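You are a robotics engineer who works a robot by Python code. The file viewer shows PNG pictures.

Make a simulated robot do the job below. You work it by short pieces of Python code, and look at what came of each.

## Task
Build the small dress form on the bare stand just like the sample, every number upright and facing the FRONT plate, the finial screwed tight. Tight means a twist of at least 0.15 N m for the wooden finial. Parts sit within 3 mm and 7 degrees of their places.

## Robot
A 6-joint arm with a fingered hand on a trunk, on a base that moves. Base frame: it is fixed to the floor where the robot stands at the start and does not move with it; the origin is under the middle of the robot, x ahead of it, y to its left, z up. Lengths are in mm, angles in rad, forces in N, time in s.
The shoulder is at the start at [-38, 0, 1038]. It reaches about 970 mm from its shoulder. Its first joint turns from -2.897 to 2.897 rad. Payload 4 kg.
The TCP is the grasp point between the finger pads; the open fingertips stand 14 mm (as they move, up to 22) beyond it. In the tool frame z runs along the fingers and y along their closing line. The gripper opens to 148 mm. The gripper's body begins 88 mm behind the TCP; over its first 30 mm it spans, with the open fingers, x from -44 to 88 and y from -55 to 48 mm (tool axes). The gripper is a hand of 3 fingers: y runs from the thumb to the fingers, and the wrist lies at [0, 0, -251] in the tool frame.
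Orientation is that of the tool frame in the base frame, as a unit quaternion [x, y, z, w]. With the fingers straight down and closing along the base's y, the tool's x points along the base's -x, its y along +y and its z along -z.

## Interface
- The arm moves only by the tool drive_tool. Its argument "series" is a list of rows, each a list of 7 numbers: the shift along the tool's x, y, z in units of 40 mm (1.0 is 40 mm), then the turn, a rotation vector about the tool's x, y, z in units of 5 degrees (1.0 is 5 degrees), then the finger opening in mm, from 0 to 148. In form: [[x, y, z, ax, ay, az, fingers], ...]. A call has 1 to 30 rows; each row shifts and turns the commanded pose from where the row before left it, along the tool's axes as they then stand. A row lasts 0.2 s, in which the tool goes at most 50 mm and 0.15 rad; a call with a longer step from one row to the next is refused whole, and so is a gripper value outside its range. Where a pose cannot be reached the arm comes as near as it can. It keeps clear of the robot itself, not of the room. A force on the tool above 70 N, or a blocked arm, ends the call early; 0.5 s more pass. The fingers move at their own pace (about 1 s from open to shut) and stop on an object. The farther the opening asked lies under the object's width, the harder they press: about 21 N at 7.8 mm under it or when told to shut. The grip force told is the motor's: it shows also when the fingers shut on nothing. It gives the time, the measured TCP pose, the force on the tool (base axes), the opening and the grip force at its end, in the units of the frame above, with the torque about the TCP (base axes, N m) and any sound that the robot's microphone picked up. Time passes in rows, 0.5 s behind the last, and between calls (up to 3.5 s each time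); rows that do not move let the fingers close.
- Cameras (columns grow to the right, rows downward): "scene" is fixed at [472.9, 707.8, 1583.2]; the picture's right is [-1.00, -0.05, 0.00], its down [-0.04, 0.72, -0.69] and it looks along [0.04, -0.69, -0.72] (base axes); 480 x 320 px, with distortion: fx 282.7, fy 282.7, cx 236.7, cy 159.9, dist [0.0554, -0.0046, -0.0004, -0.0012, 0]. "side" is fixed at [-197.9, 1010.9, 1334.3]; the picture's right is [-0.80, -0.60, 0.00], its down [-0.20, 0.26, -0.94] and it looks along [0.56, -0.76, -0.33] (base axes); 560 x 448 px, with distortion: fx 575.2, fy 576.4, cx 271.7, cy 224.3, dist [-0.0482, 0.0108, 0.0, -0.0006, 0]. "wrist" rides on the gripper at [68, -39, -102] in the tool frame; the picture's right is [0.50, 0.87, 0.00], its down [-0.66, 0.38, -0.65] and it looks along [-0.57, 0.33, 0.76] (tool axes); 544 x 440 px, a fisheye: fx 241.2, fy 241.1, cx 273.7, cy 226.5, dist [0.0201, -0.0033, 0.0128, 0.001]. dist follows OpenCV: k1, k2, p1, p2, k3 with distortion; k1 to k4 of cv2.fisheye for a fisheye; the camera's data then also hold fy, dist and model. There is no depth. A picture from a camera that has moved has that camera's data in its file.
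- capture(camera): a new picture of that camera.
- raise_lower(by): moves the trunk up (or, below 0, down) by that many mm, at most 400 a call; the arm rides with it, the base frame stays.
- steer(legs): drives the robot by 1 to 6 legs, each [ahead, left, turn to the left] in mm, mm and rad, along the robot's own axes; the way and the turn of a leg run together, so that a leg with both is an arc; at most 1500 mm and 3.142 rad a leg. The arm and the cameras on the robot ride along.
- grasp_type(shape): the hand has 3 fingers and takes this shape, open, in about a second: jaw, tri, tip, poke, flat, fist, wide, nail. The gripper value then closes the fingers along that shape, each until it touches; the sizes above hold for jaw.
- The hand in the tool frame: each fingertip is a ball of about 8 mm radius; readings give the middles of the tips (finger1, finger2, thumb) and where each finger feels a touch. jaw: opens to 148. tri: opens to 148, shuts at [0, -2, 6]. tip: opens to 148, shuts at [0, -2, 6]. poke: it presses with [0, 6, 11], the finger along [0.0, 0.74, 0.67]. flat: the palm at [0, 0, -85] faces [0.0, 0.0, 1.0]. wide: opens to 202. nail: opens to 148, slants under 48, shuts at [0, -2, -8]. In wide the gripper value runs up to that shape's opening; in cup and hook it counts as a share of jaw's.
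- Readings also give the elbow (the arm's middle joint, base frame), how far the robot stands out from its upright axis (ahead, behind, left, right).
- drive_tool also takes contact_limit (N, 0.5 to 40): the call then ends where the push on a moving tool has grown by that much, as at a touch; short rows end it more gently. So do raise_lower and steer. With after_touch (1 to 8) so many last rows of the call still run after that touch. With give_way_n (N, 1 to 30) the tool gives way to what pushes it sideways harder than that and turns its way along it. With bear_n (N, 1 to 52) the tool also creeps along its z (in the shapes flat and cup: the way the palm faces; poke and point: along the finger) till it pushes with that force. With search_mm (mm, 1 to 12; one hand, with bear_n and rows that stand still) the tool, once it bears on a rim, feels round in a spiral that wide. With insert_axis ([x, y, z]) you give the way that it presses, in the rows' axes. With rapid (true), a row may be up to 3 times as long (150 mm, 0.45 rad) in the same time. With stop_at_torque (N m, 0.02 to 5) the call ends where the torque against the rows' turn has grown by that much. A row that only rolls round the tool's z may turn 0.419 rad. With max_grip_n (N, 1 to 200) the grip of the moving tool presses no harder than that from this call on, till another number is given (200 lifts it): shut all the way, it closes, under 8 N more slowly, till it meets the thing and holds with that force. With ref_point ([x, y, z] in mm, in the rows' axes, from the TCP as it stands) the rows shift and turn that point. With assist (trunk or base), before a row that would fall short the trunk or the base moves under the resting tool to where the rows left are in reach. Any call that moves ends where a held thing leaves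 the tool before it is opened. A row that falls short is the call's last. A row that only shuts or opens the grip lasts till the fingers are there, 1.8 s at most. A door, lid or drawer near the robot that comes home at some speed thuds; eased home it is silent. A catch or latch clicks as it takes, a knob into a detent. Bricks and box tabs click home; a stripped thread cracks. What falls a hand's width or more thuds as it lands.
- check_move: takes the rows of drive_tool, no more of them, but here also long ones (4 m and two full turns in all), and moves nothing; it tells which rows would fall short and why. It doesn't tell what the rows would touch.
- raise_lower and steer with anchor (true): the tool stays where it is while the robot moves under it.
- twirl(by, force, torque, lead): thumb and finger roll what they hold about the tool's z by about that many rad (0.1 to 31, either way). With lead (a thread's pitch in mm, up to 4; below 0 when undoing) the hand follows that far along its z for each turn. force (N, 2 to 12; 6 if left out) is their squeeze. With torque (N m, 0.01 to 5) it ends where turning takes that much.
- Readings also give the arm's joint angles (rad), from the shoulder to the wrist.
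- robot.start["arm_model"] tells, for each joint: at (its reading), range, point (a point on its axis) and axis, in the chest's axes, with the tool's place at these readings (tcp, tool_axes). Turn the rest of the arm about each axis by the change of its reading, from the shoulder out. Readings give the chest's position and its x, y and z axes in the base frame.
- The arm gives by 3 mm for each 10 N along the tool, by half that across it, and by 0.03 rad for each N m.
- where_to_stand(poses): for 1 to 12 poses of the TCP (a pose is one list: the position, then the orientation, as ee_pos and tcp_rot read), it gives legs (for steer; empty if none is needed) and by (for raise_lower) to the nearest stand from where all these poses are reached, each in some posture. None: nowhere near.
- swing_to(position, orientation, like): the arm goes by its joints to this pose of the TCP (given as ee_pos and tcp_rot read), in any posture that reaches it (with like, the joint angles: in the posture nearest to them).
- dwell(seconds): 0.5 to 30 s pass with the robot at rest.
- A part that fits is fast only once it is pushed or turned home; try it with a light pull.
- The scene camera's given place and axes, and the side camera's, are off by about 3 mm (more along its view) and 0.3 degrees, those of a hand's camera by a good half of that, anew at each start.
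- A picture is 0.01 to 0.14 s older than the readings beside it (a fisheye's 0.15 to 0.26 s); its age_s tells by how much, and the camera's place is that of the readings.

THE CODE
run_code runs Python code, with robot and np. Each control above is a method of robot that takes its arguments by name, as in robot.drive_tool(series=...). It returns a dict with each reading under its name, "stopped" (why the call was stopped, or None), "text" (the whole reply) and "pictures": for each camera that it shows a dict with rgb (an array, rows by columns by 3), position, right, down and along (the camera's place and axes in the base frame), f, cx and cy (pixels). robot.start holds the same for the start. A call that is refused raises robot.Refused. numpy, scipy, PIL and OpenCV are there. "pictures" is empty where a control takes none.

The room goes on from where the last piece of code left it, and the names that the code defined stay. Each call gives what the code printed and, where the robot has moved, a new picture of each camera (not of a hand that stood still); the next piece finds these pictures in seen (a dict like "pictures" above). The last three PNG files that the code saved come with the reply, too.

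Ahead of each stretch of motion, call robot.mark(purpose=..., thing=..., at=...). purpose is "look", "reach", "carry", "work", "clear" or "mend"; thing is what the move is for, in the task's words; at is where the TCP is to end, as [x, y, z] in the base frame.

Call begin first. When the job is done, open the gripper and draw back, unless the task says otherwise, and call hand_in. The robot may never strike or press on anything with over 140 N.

Request:
begin()

```text
The code runs in /workdir/runs/start0.
time_s: 0.0
ee_pos: [262.1, -310.2, 1108.3]
tcp_rot: [0.0, 1.0, 0.0, 0.0]
ft_force: [-0.4, 0.4, 0.4]
wrist_torque: [0.03, 0.0, -0.04]
gripper_width: 148.0
grasp_force: 0.0
shape: jaw
fingertips: [[70.4, 41.2, 7.1], [-70.9, 40.9, 5.8], [0.0, -81.9, 6.5]]
joint angles: [0.92, 0.012, 0.0, 1.677, 0.15, 1.342, -2.517]
elbow: [54.9, -35.7, 1397.2]
trunk travel left (down, up): [-189.0, 128.0]
robot x, y, heading: [-0.5, -2.7, 0.002]
stands out: [345.0, 311.0, 346.0, 401.0]
chest position: [-67.1, -0.1, 1042.3]
chest axes: [[0.9831, 0.0, -0.1829], [0.0, 1.0, 0.0], [0.1829, 0.0, 0.9831]]
at 0 s; pictures: scene, wrist, side
```

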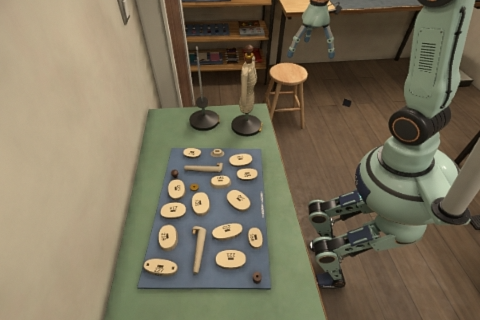

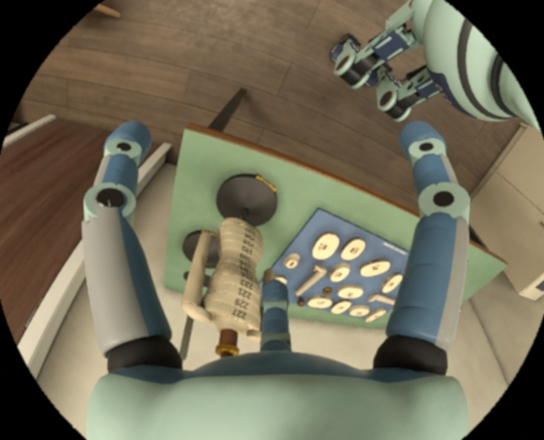

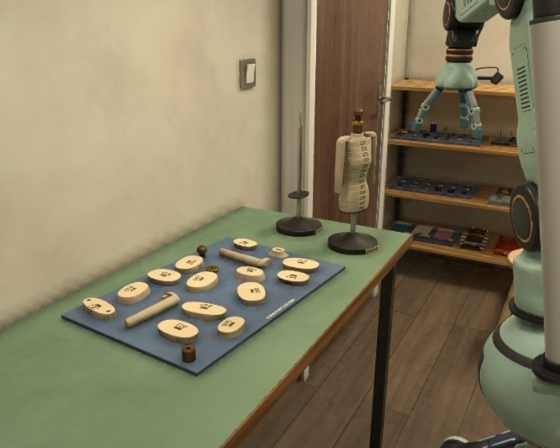

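```python
import numpy as np, cv2, json
from PIL import Image
s=robot.start
print(s.keys())
for k,v in s.items():
    if k not in('pictures',): print(k, v)
for c,p in s['pictures'].items():
    print(c,{k:v for k,v in p.items() if k!='rgb'})
def save(img,name,box=None,z=3):
    if box is not None:
        img=img[box[1]:box[3],box[0]:box[2]]
    im=cv2.resize(img,None,fx=z,fy=z,interpolation=cv2.INTER_CUBIC)
    Image.fromarray(im).save(name)
P=s['pictures']
save(P['scene']['rgb'],'a.png',(120,30,300,300),5)
save(P['side']['rgb'],'b.png',(50,90,420,380),4)
save(P['wrist']['rgb'],'c.png',(150,150,430,380),5)
```

```text
dict_keys(['stopped', 'text', 'time_s', 'ee_pos', 'tcp_rot', 'ft_force', 'wrist_torque', 'gripper_width', 'grasp_force', 'shape', 'fingertips', 'joint angles', 'elbow', 'trunk travel left (down, up)', 'robot x, y, heading', 'stands out', 'chest position', 'chest axes', 'pictures', 'arm_model'])
stopped None
text time_s: 0.0
ee_pos: [262.1, -310.2, 1108.3]
tcp_rot: [0.0, 1.0, 0.0, 0.0]
ft_force: [-0.4, 0.4, 0.4]
wrist_torque: [0.03, 0.0, -0.04]
gripper_width: 148.0
grasp_force: 0.0
shape: jaw
fingertips: [[70.4, 41.2, 7.1], [-70.9, 40.9, 5.8], [0.0, -81.9, 6.5]]
joint angles: [0.92, 0.012, 0.0, 1.677, 0.15, 1.342, -2.517]
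elbow: [54.9, -35.7, 1397.2]
trunk travel left (down, up): [-189.0, 128.0]
robot x, y, heading: [-0.5, -2.7, 0.002]
stands out: [345.0, 311.0, 346.0, 401.0]
chest position: [-67.1, -0.1, 1042.3]
chest axes: [[0.9831, 0.0, -0.1829], [0.0, 1.0, 0.0], [0.1829, 0.0, 0.9831]]
time_s 0.0
ee_pos [262.1, -310.2, 1108.3]
tcp_rot [0.0, 1.0, 0.0, 0.0]
ft_force [-0.4, 0.4, 0.4]
wrist_torque [0.03, 0.0, -0.04]
gripper_width 148.0
grasp_force 0.0
shape jaw
fingertips [[70.4, 41.2, 7.1], [-70.9, 40.9, 5.8], [0.0, -81.9, 6.5]]
joint angles [0.92, 0.012, 0.0, 1.677, 0.15, 1.342, -2.517]
elbow [54.9, -35.7, 1397.2]
trunk travel left (down, up) [-189.0, 128.0]
robot x, y, heading [-0.5, -2.7, 0.002]
stands out [345.0, 311.0, 346.0, 401.0]
chest position [-67.1, -0.1, 1042.3]
chest axes [[0.9831, 0.0, -0.1829], [0.0, 1.0, 0.0], [0.1829, 0.0, 0.9831]]
arm_model {'at': [0.91961, 0.01222, 0.0, 1.67709, 0.14975, 1.34233, -2.51659], 'range': [[-2.86234, 2.86234], [-1.46608, 2.05949], [0.0, 0.0], [0.03491, 2.56563], [-2.86234, 2.86234], [-2.00713, 2.00713], [-3.00197, 3.00197]], 'point': [[30.0, 0.0, -167.5], [30.0, 0.0, 0.0], [30.8, -1.1, 112.3], [55.8, -33.9, 373.9], [125.1, -124.8, 398.6], [266.6, -310.4, 370.8], [279.4, -310.5, 302.0]], 'axis': [[0.0, 0.0, -1.0], [0.7954, 0.6061, 0.0], [0.0, 0.0, 0.0], [0.7954, 0.6061, 0.0], [0.6018, -0.7898, -0.1182], [0.7972, 0.5853, 0.1481], [0.1828, -0.0002, -0.9831]], 'slides': [False, False, False, False, False, False, False], 'tcp': [312.4, -310.5, 124.3], 'tool_axes': [[-0.9831, -0.0002, -0.1828], [-0.0002, 1.0, -0.0002], [0.1828, -0.0002, -0.9831]]}
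scene {'position': array([ 472.9,  707.8, 1583.2]), 'right': array([-0.9985, -0.0542,  0.    ]), 'down': array([-0.0393,  0.7237, -0.689 ]), 'along': array([ 0.0373, -0.688 , -0.7248]), 'f': 282.7, 'cx': 236.7, 'cy': 159.9, 'fy': 282.7, 'dist': array([ 0.0554, -0.0046, -0.0004, -0.0012,  0.    ]), 'model': 'radial', 'age_s': 0.042}
wrist {'position': array([ 194.4, -349.8, 1211.8]), 'right': array([-0.5009,  0.8655,  0.0011]), 'down': array([0.6549, 0.3783, 0.6542]), 'along': array([ 0.5659,  0.3284, -0.7562]), 'f': 241.2, 'cx': 273.7, 'cy': 226.5, 'fy': 241.1, 'dist': array([ 0.0201, -0.0033,  0.0128,  0.001 ]), 'model': 'fisheye', 'age_s': 0.19}
side {'position': array([-197.9, 1010.9, 1334.3]), 'right': array([-0.8016, -0.5978,  0.    ]), 'down': array([-0.1975,  0.2648, -0.9438]), 'along': array([ 0.5643, -0.7566, -0.3304]), 'f': 575.2, 'cx': 271.7, 'cy': 224.3, 'fy': 576.4, 'dist': array([-0.0482,  0.0108,  0.    , -0.0006,  0.    ]), 'model': 'radial', 'age_s': 0.029}
at 0 s; pictures: a.png, b.png, c.png
```

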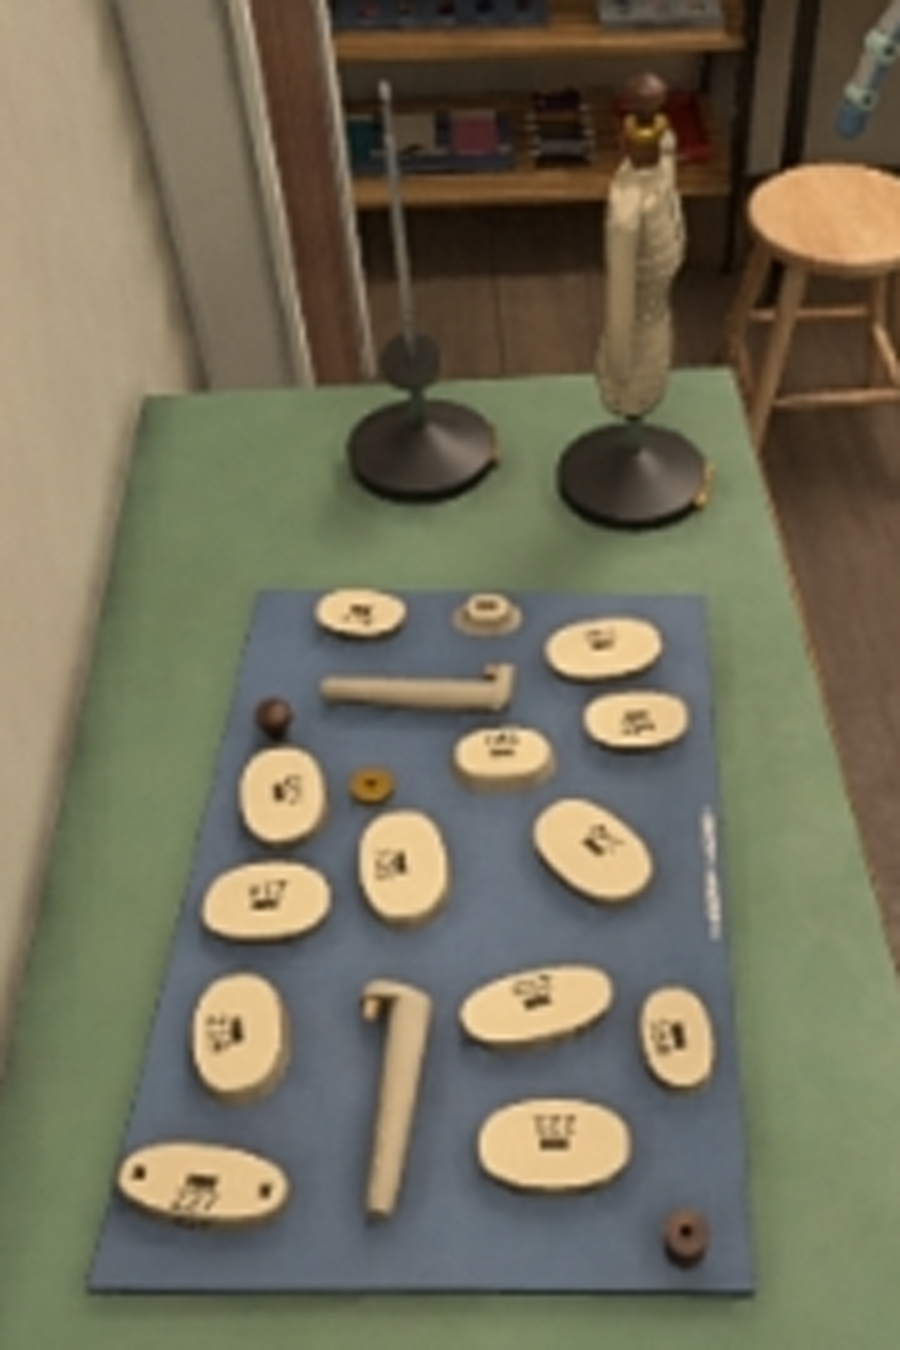

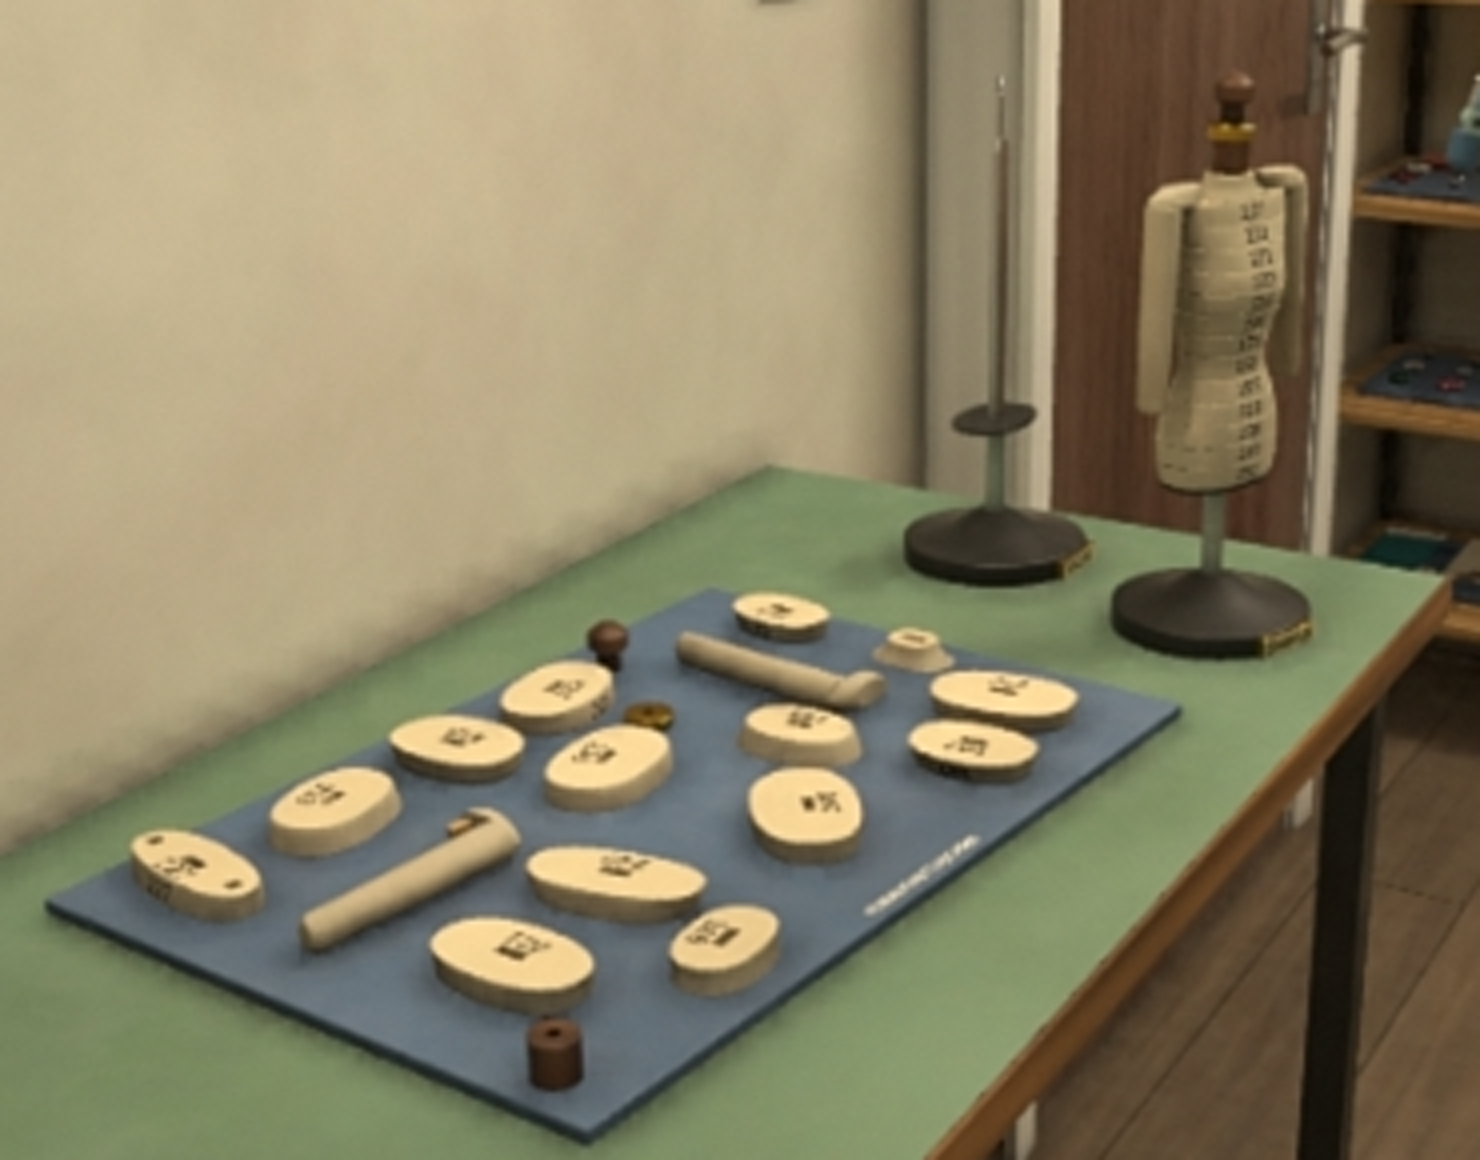

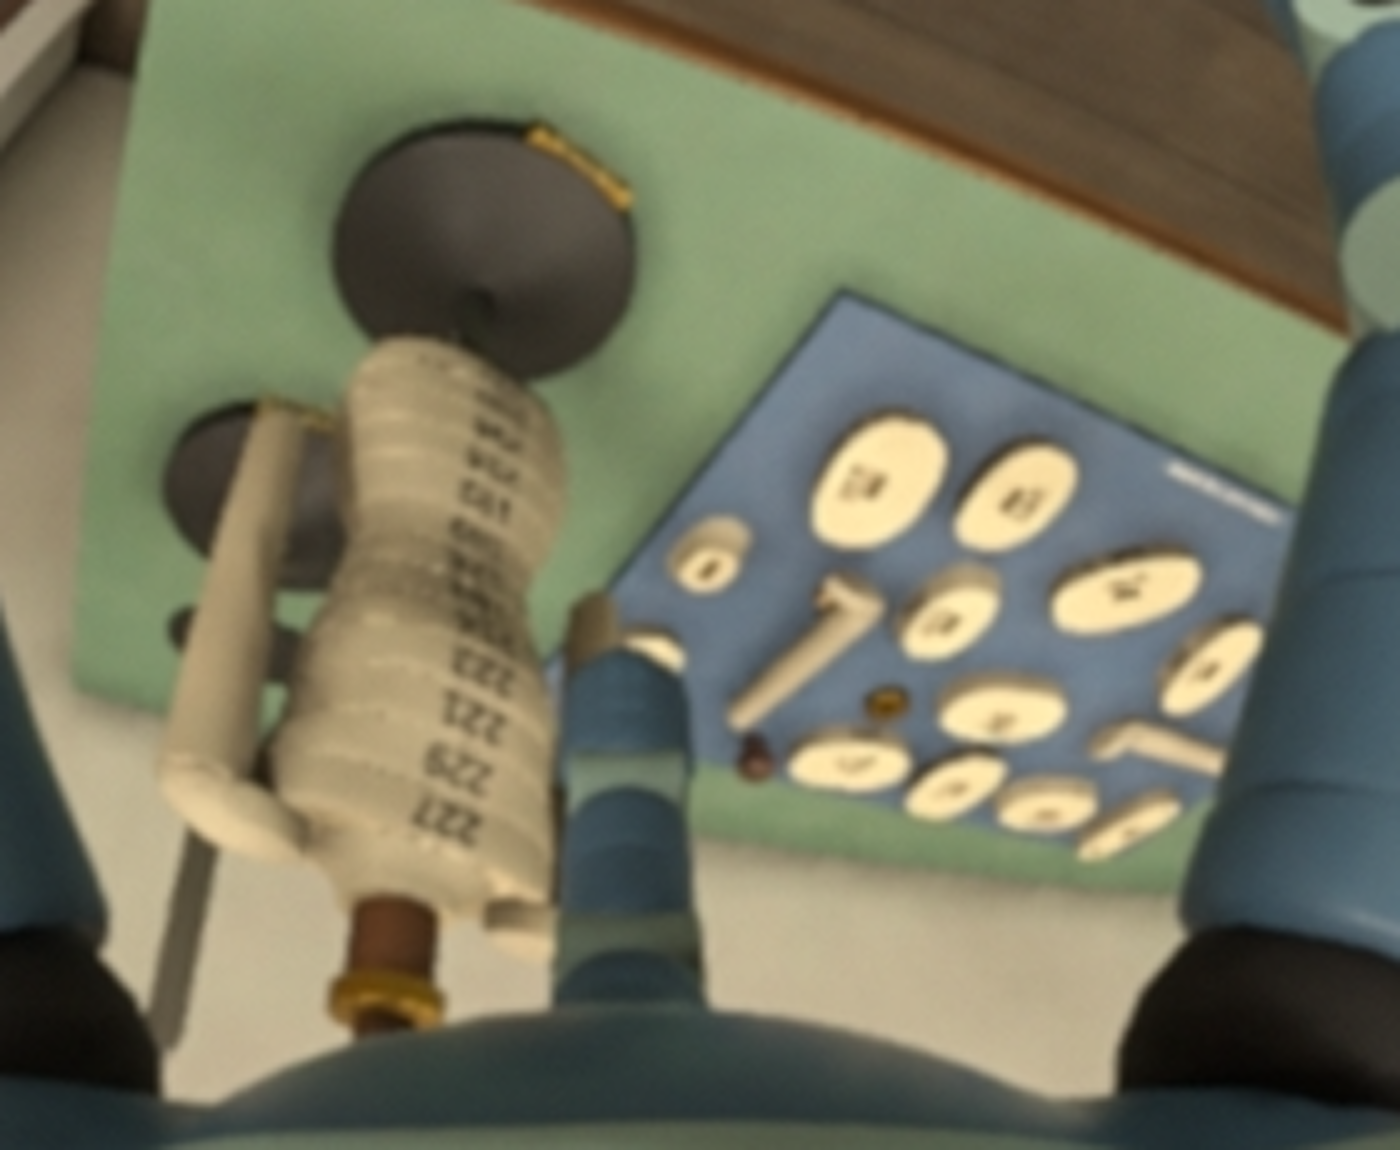

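```python
import time
def cap(cam):
    r=robot.capture(camera=cam)
    return r
r=cap('wrist'); print(r.keys(), r['text'])
def avg(cam,n=12):
    acc=None
    for i in range(n):
        p=robot.capture(camera=cam)['pictures'][cam]
        a=p['rgb'].astype(np.float32)
        acc=a if acc is None else acc+a
    q=dict(p); q['f32']=acc/n; q['rgb']=np.clip(acc/n+.5,0,255).astype(np.uint8)
    return q
t=time.time()
A0={c:avg(c,16) for c in ('scene','side','wrist')}
print(time.time()-t)
print(robot.capture(camera='side')['text'])
def up(p,box,z=6,sharp=0.0,rot=0):
    img=p['f32'] if 'f32' in p else p['rgb'].astype(np.float32)
    img=img[box[1]:box[3],box[0]:box[2]]
    im=cv2.resize(img,None,fx=z,fy=z,interpolation=cv2.INTER_LANCZOS4)
    if sharp:
        b=cv2.GaussianBlur(im,(0,0),z*1.0); im=im+sharp*(im-b)
    im=np.clip(im,0,255).astype(np.uint8)
    if rot: im=np.ascontiguousarray(np.rot90(im,rot))
    return im
def sv(im,name): Image.fromarray(im).save(name)
sv(up(A0['scene'],(135,140,280,295),8,1.0),'a.png')
sv(up(A0['side'],(270,95,400,260),8,1.0),'b.png')
sv(up(A0['wrist'],(175,165,290,365),7,1.0,2),'c.png')
```

```text
dict_keys(['stopped', 'text', 'taken', 'pictures']) taken
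26.09493613243103
taken
at 0 s; pictures: a.png, b.png, c.png
```

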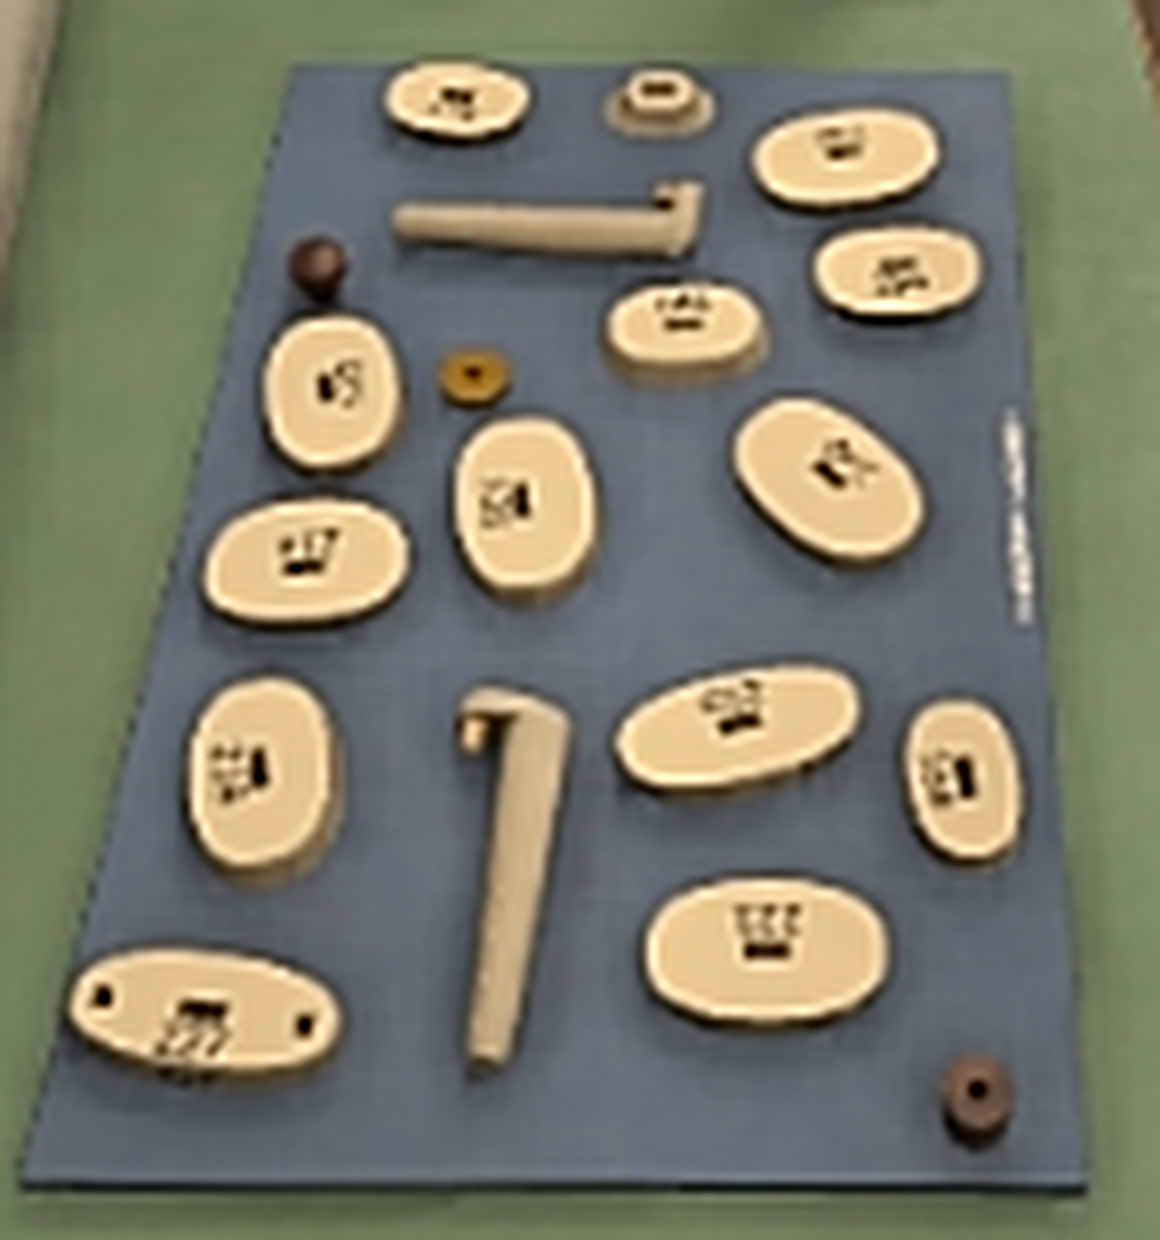

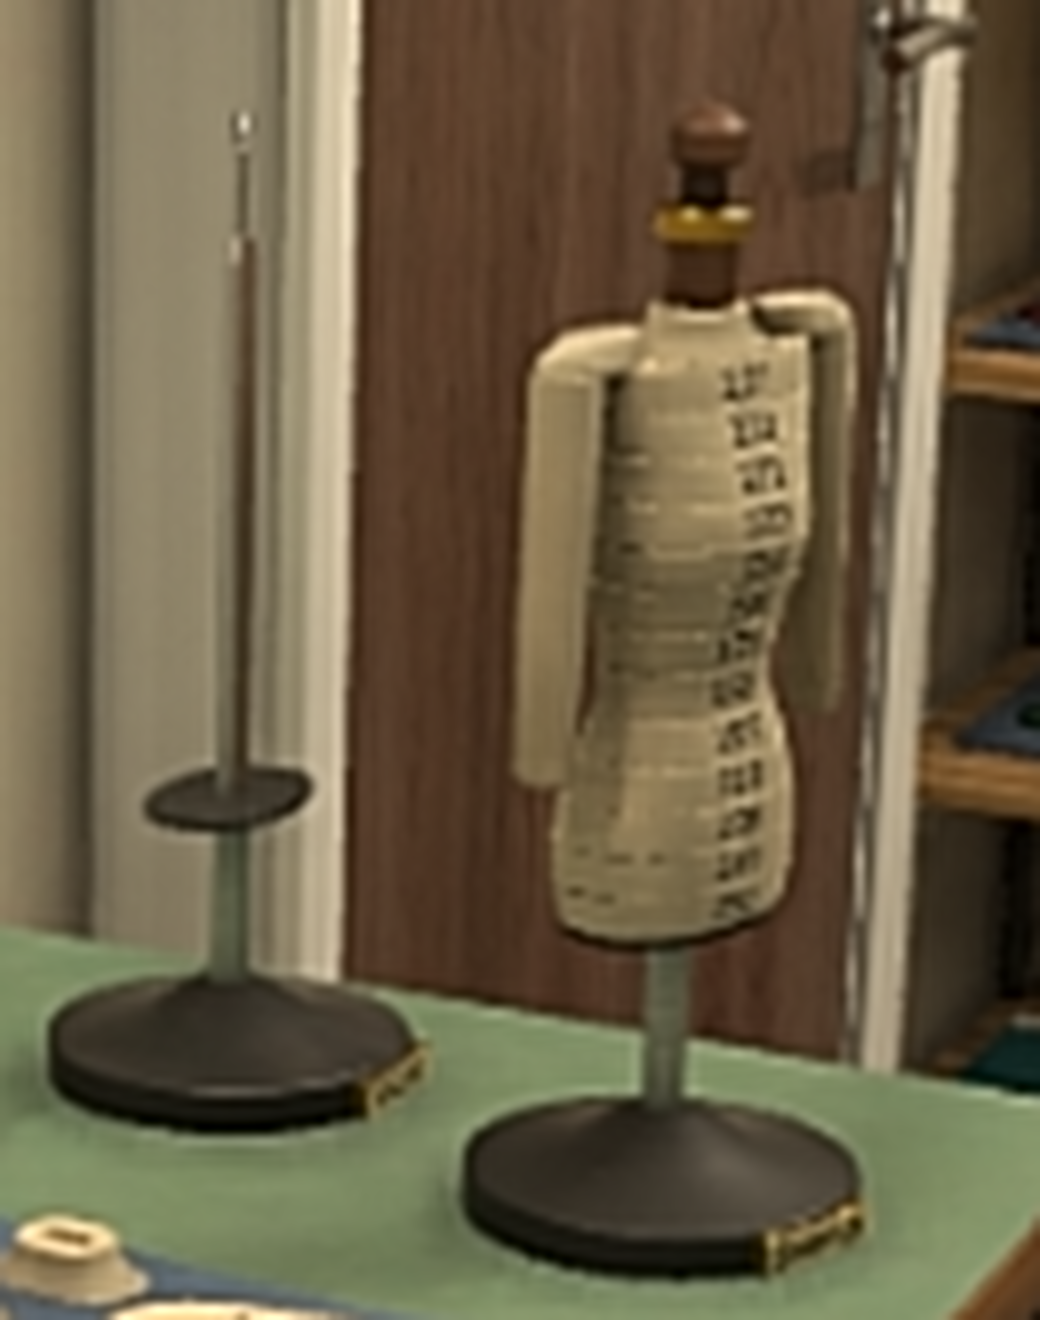

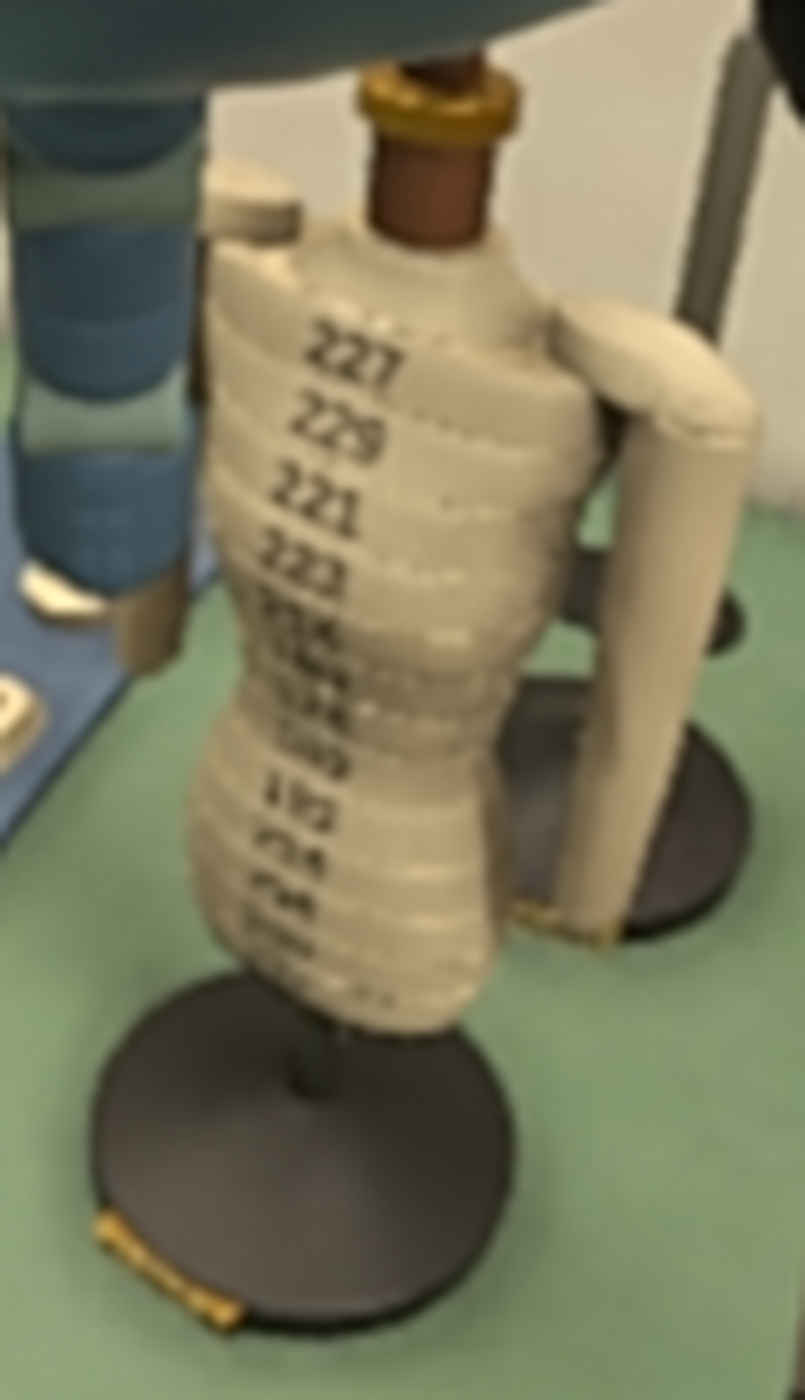

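```python
from scipy.spatial.transform import Rotation as Rot
from scipy.optimize import least_squares
def camR(p): 
    M=np.array([p['right'],p['down'],p['along']],float)
    u,s_,vt=np.linalg.svd(M); return u@vt
def Kof(p): return np.array([[p['f'],0,p['cx']],[0,p['fy'],p['cy']],[0,0,1.]])
def proj(p,X):
    X=np.asarray(X,float); sh=X.shape[:-1]; X=X.reshape(-1,3)
    c=(X-p['position'])@camR(p).T
    d=p['dist']
    if p['model']=='fisheye':
        r=np.hypot(c[:,0],c[:,1]); th=np.arctan2(r,c[:,2])
        td=th*(1+d[0]*th**2+d[1]*th**4+d[2]*th**6+d[3]*th**8)
        x=td*c[:,0]/np.maximum(r,1e-9); y=td*c[:,1]/np.maximum(r,1e-9)
    else:
        a=c[:,0]/c[:,2]; b=c[:,1]/c[:,2]; r2=a*a+b*b
        k=1+d[0]*r2+d[1]*r2**2+d[4]*r2**3
        x=a*k+2*d[2]*a*b+d[3]*(r2+2*a*a); y=b*k+d[2]*(r2+2*b*b)+2*d[3]*a*b
    return np.stack([p['f']*x+p['cx'],p['fy']*y+p['cy']],-1).reshape(sh+(2,))
def ray(p,uv):
    uv=np.asarray(uv,float); sh=uv.shape[:-1]; uv=uv.reshape(-1,2)
    x=(uv[:,0]-p['cx'])/p['f']; y=(uv[:,1]-p['cy'])/p['fy']; d=p['dist']
    if p['model']=='fisheye':
        td=np.hypot(x,y); th=td.copy()
        for i in range(20):
            fn=th*(1+d[0]*th**2+d[1]*th**4+d[2]*th**6+d[3]*th**8)-td
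            df=1+3*d[0]*th**2+5*d[1]*th**4+7*d[2]*th**6+9*d[3]*th**8
            th-=fn/df
        c=np.stack([np.sin(th)*x/np.maximum(td,1e-9),np.sin(th)*y/np.maximum(td,1e-9),np.cos(th)],-1)
    else:
        a=x.copy(); b=y.copy()
        for i in range(20):
            r2=a*a+b*b; k=1+d[0]*r2+d[1]*r2**2+d[4]*r2**3
            a=(x-2*d[2]*a*b-d[3]*(r2+2*a*a))/k; b=(y-d[2]*(r2+2*b*b)-2*d[3]*a*b)/k
        c=np.stack([a,b,np.ones_like(a)],-1); c/=np.linalg.norm(c,axis=1,keepdims=True)
    return (c@camR(p)).reshape(sh+(3,))
def onz(p,uv,z):
    r=ray(p,uv); t=(z-p['position'][2])/r[...,2]
    return p['position']+r*t[...,None]
def tri(obs):
    A=np.zeros((3,3)); b=np.zeros(3)
    for p,uv in obs:
        r=ray(p,uv); M=np.eye(3)-np.outer(r,r); A+=M; b+=M@p['position']
    X=np.linalg.solve(A,b)
    return X,[np.round(proj(p,X)-uv,2) for p,uv in obs]
def px(box,z,u,v): return np.array([box[0]+(u+.5)/z-.5, box[1]+(v+.5)/z-.5])
np.set_printoptions(precision=2,suppress=True,linewidth=160)
sc=lambda u,v:px((120,30),5,u,v); sd=lambda u,v:px((50,90),4,u,v); wr=lambda u,v:px((150,150),5,u,v)
S,D,W=A0['scene'],A0['side'],A0['wrist']
for n,o in {
 'mat c1':[(S,sc(90,1287)),(D,sd(46,905))],
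 'mat c2':[(S,sc(754,1290)),(D,sd(588,1136))],
 'mat c3':[(S,sc(706,597)),(D,sd(1182,708)),(W,wr(843,292))],
 'mat c4':[(S,sc(258,591)),(D,sd(716,588))],
 'table c':[(S,sc(731,368)),(D,sd(1447,575))],
 'table c2':[(S,sc(144,397)),(D,sd(771,465))],
 'rod top':[(S,sc(384,84)),(D,sd(1001,78))],
 'plate':[(S,sc(411,360)),(D,sd(995,417))],
 'sample fin':[(S,sc(646,92)),(D,sd(1236,90))],
 'sample collar':[(S,sc(646,130)),(D,sd(1232,130)),(W,wr(386,998))],
 'finial':[(S,sc(273,715)),(D,sd(607,637)),(W,wr(757,762))],
 'collar':[(S,sc(371,784)),(D,sd(649,712)),(W,wr(886,703))],
 'neck':[(S,sc(686,1231)),(D,sd(555,1032))],
 'neckbase':[(S,sc(486,605)),(D,sd(913,637)),(W,wr(709,569))],
 '227':[(S,sc(202,1182)),(D,sd(195,863))],
 '223':[(S,sc(554,1143)),(D,sd(512,952))],
}.items(): print(n,*tri(o))
```

```text
mat c1 [758.5  437.19 778.01] [array([-0.74,  1.04]), array([ 1.45, -0.48])]
mat c2 [397.51 420.93 779.17] [array([-0.38,  0.74]), array([ 1.13, -0.62])]
mat c3 [ 417.94 -108.88  786.94] [array([0.55, 0.89]), array([-0.01, -1.13]), array([-1.04,  0.21])]
mat c4 [ 784.67 -108.6   778.91] [array([-0.06,  0.09]), array([ 0.13, -0.09])]
table c [ 394.4  -444.41  775.54] [array([-0.09,  0.15]), array([ 0.21, -0.21])]
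table c2 [ 950.49 -370.59  770.96] [array([-0.17,  0.26]), array([ 0.36, -0.28])]
rod top [ 673.1  -286.44 1117.62] [array([-0.3 ,  0.61]), array([ 0.57, -0.67])]
plate [ 676.72 -291.16  878.77] [array([-0.28,  0.48]), array([ 0.61, -0.57])]
sample fin [ 483.76 -264.18 1128.33] [array([-0.21,  0.41]), array([ 0.38, -0.49])]
sample collar [ 480.99 -253.22 1105.51] [array([0.29, 0.64]), array([-0.2 , -0.56]), array([-0.9 ,  0.31])]
finial [729.57  56.73 811.07] [array([0.85, 1.44]), array([ 0.18, -1.03]), array([-1.07,  0.65])]
collar [653.11 103.19 796.66] [array([0.89, 1.25]), array([ 0.18, -0.92]), array([-1.06,  0.62])]
neck [435.43 401.19 805.47] [array([-0.23,  0.43]), array([ 0.65, -0.35])]
neckbase [589.79 -70.91 804.13] [array([0.82, 1.27]), array([-0.05, -1.2 ]), array([-1.26,  0.53])]
227 [706.71 384.06 795.66] [array([-0.37,  0.54]), array([ 0.78, -0.31])]
223 [510.94 352.92 797.4 ] [array([-0.29,  0.5 ]), array([ 0.76, -0.4 ])]
at 0 s; pictures: none, as the robot has not moved
```

```python
def rect(p,x0,x1,y0,y1,z,s=2.0,sharp=0.0):
    # top view: up = +x, left = +y
    xs=np.arange(x1,x0,-1/s); ys=np.arange(y1,y0,-1/s)
    X,Y=np.meshgrid(xs,ys,indexing='ij')
    uv=proj(p,np.stack([X,Y,np.full_like(X,z)],-1)).astype(np.float32)
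    img=p['f32'] if 'f32' in p else p['rgb'].astype(np.float32)
    im=cv2.remap(img,uv[...,0],uv[...,1],cv2.INTER_CUBIC)
    if sharp:
        b=cv2.GaussianBlur(im,(0,0),s*1.5); im=im+sharp*(im-b)
    return np.clip(im,0,255).astype(np.uint8)
def grid(im,x1,y1,s,step=50):
    im=im.copy(); H,Wd=im.shape[:2]
    for x in np.arange(np.floor(x1/step)*step,x1-H/s,-step):
        v=int(round((x1-x)*s)); cv2.line(im,(0,v),(14,v),(255,0,0),1); cv2.putText(im,'%d'%x,(16,v+4),0,0.45,(255,255,255),1)
        for y in np.arange(np.floor(y1/step)*step,y1-Wd/s,-step):
            u=int(round((y1-y)*s)); cv2.drawMarker(im,(u,v),(255,0,0),0,6,1)
    for y in np.arange(np.floor(y1/step)*step,y1-Wd/s,-step):
        u=int(round((y1-y)*s)); cv2.putText(im,'%d'%y,(u-12,14),0,0.45,(255,255,255),1)
    return im
sv(grid(rect(S,370,820,-400,470,796,1.8),820,470,1.8),'a.png')
sv(grid(rect(D,370,820,-400,470,796,1.8),820,470,1.8),'b.png')
h1=up(D,(400,0,530,150),7,0.5); h2=up(S,(275,0,355,70),12,0.5)
c=np.zeros((1050,910+960,3),np.uint8); c[:,:910]=h1; c[:840,910:]=h2
sv(c,'c.png')
```

```text
at 0 s; pictures: a.png, b.png, c.png
```

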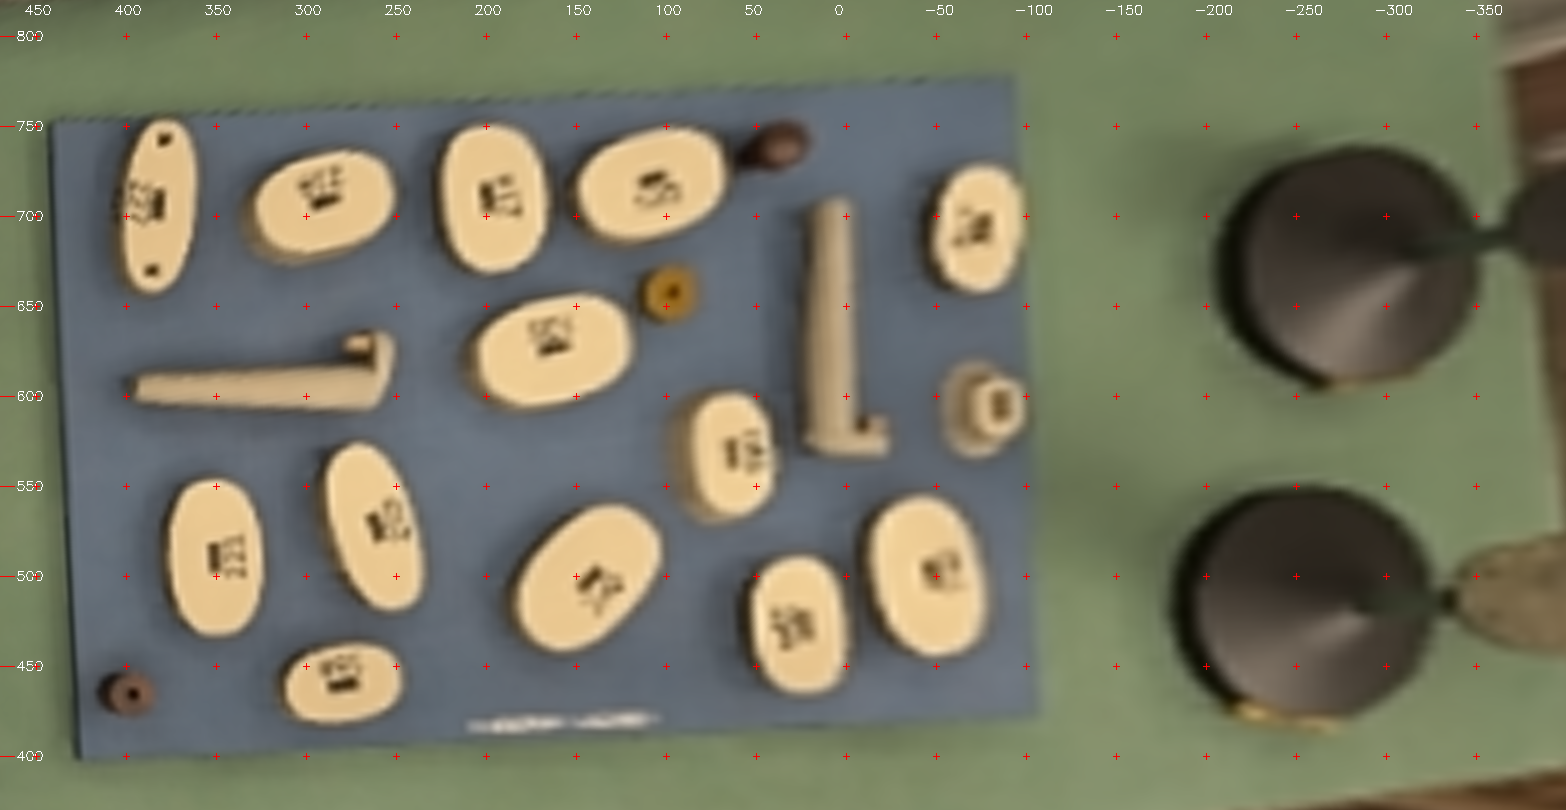

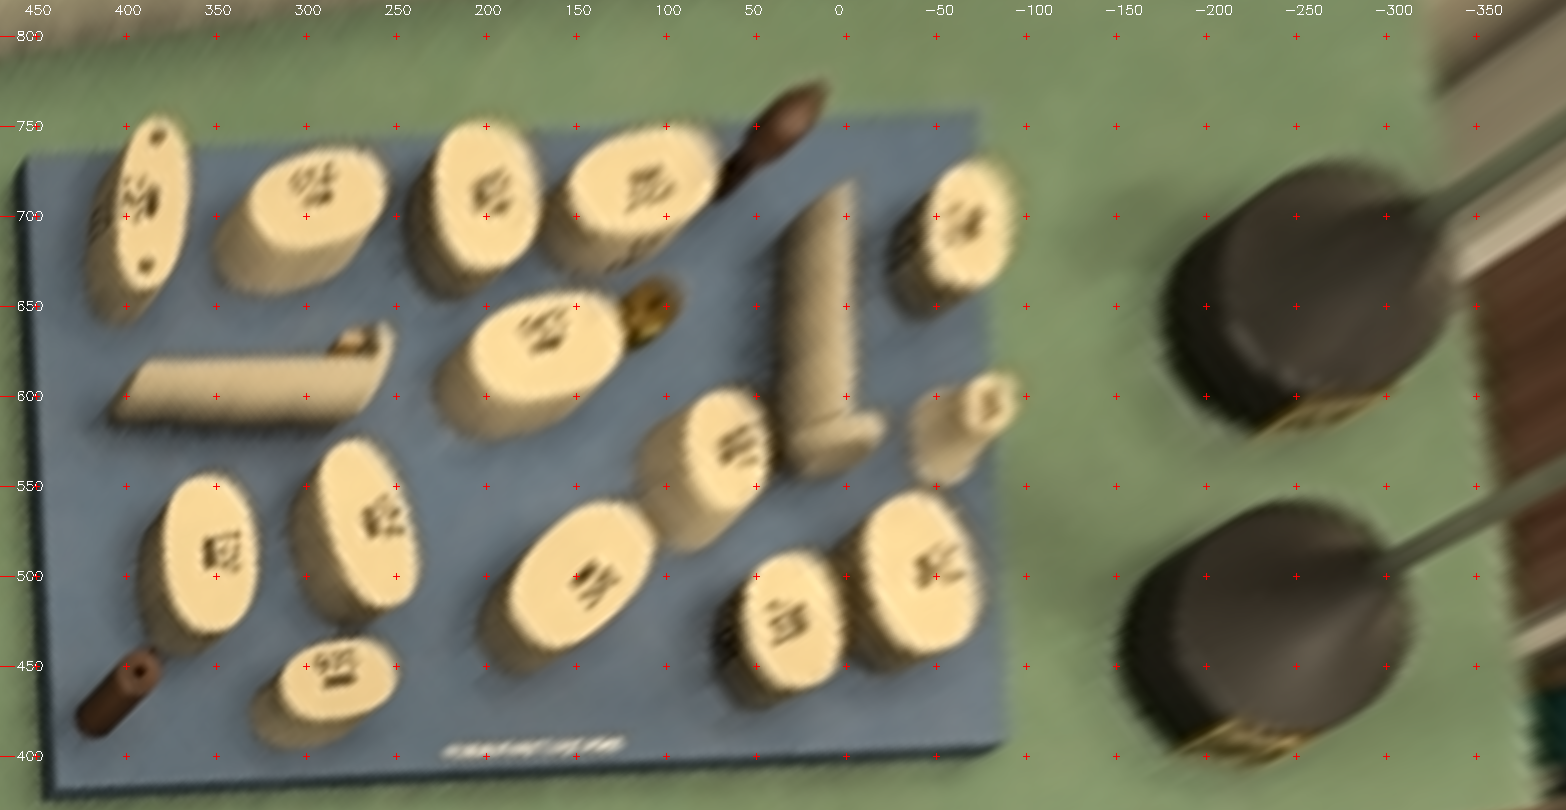

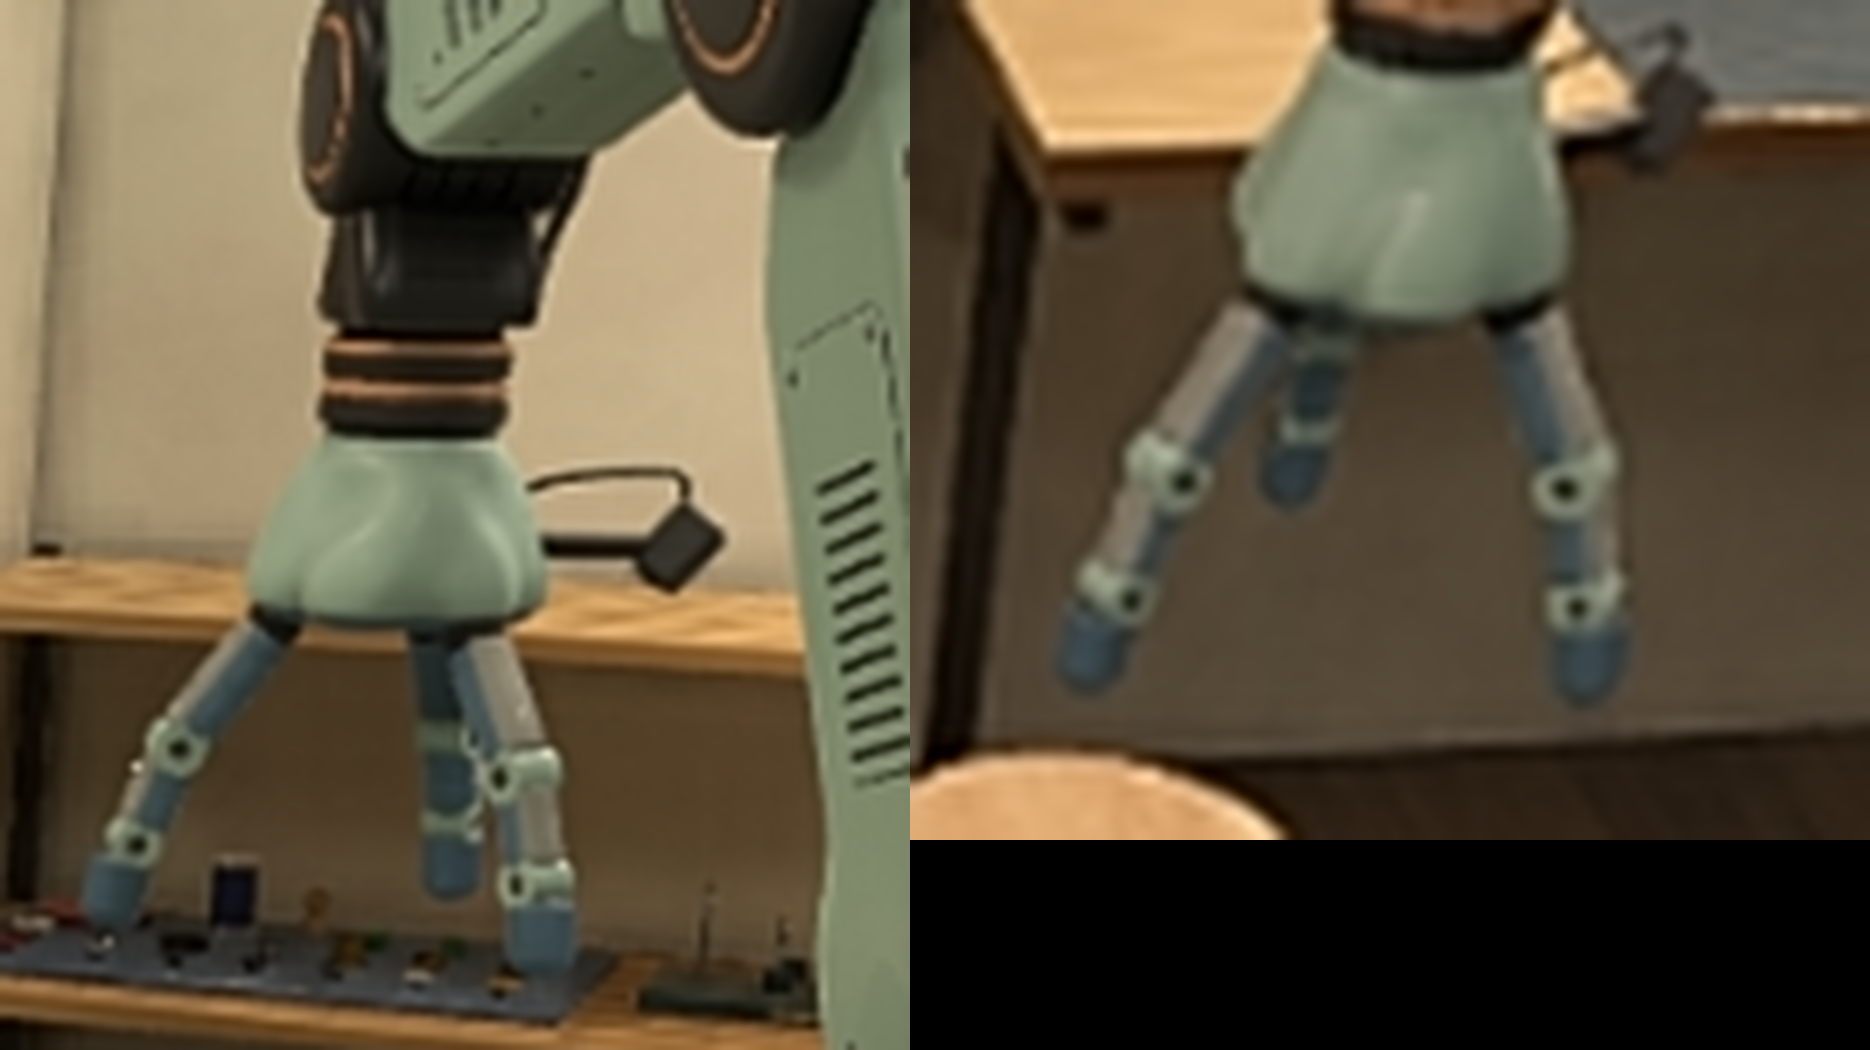

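```python
from scipy.spatial.transform import Slerp
from scipy.interpolate import CubicSpline, PchipInterpolator
AM=robot.start['arm_model']
def Rz(a): return Rot.from_euler('z',a,degrees=True).as_matrix()
def Rv(axis,a): axis=np.array(axis,float); return Rot.from_rotvec(axis/np.linalg.norm(axis)*np.radians(a)).as_matrix()
RD=np.diag([-1.,1,-1])
def Rdown(yaw): return Rz(yaw)@RD      # yaw 0: tool y along +y, camera on the -x,-y side
def quat(R): return Rot.from_matrix(R).as_quat().tolist()
def pose(p,R): return [float(v) for v in p]+quat(R)
poses=[pose([705,385,790],Rdown(0)),pose([435,400,800],Rdown(0)),pose([738,55,810],Rdown(0)),pose([440,280,790],Rdown(0)),pose([473,27,790],Rdown(0)),
       pose([675,-287,1165],Rdown(0)),pose([675,-287,1040],Rdown(0)),pose([693,-73,790],Rdown(0)),pose([705,385,860],Rdown(0))]
r=robot.where_to_stand(poses=poses); print(r)
J=[0,1,3,4,5,6]
AX=np.array(AM['axis'],float); PT=np.array(AM['point'],float); Q0=np.array(AM['at']); RNG=np.array(AM['range'])
T0R=np.array(AM['tool_axes']).T; T0p=np.array(AM['tcp'])
def fk(q,chest,pts=False):
    R=np.eye(3); t=np.zeros(3); P=[]
    for i in J:
        P.append(R@PT[i]+t)
        Ri=Rot.from_rotvec(AX[i]/np.linalg.norm(AX[i])*(q[i]-Q0[i])).as_matrix()
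        t=R@(PT[i]-Ri@PT[i])+t; R=R@Ri
    cp,cR=chest
    p=cp+cR@(R@T0p+t); Rt=cR@R@T0R
    if pts: return p,Rt,[cp+cR@x for x in P]
    return p,Rt
def chest_of(r): return np.array(r['chest position']),np.array(r['chest axes']).T
print(fk(Q0,chest_of(robot.start),True))
def ik(p,R,chest,q0):
    def f(x):
        q=np.zeros(7); q[J]=x; pp,RR=fk(q,chest)
        return np.r_[(pp-p),300*Rot.from_matrix(RR@R.T).as_rotvec()]
    x0=np.clip(np.array(q0)[J],RNG[J,0]+1e-3,RNG[J,1]-1e-3)
    s=least_squares(f,x0,bounds=(RNG[J,0],RNG[J,1]))
    q=np.zeros(7); q[J]=s.x
    return q,np.linalg.norm(s.fun)
```

```text
{'stopped': None, 'text': 'legs: [[225.0, 75.0, 0.0]]\nby: 100.0', 'legs': [[225.0, 75.0, 0.0]], 'by': 100.0, 'pictures': {}}
(array([ 262.75, -310.6 , 1107.36]), array([[-1., -0., -0.],
       [-0.,  1., -0.],
       [ 0., -0., -1.]]), [array([-68.24,  -0.1 , 872.14]), array([ -37.61,   -0.1 , 1036.81]), array([  56.14,  -34.  , 1399.68]), array([ 128.79, -124.9 , 1411.28]), array([ 262.81, -310.5 , 1358.07]), array([ 262.81, -310.6 , 1288.09])])
at 0 s; pictures: scene, wrist, side
```

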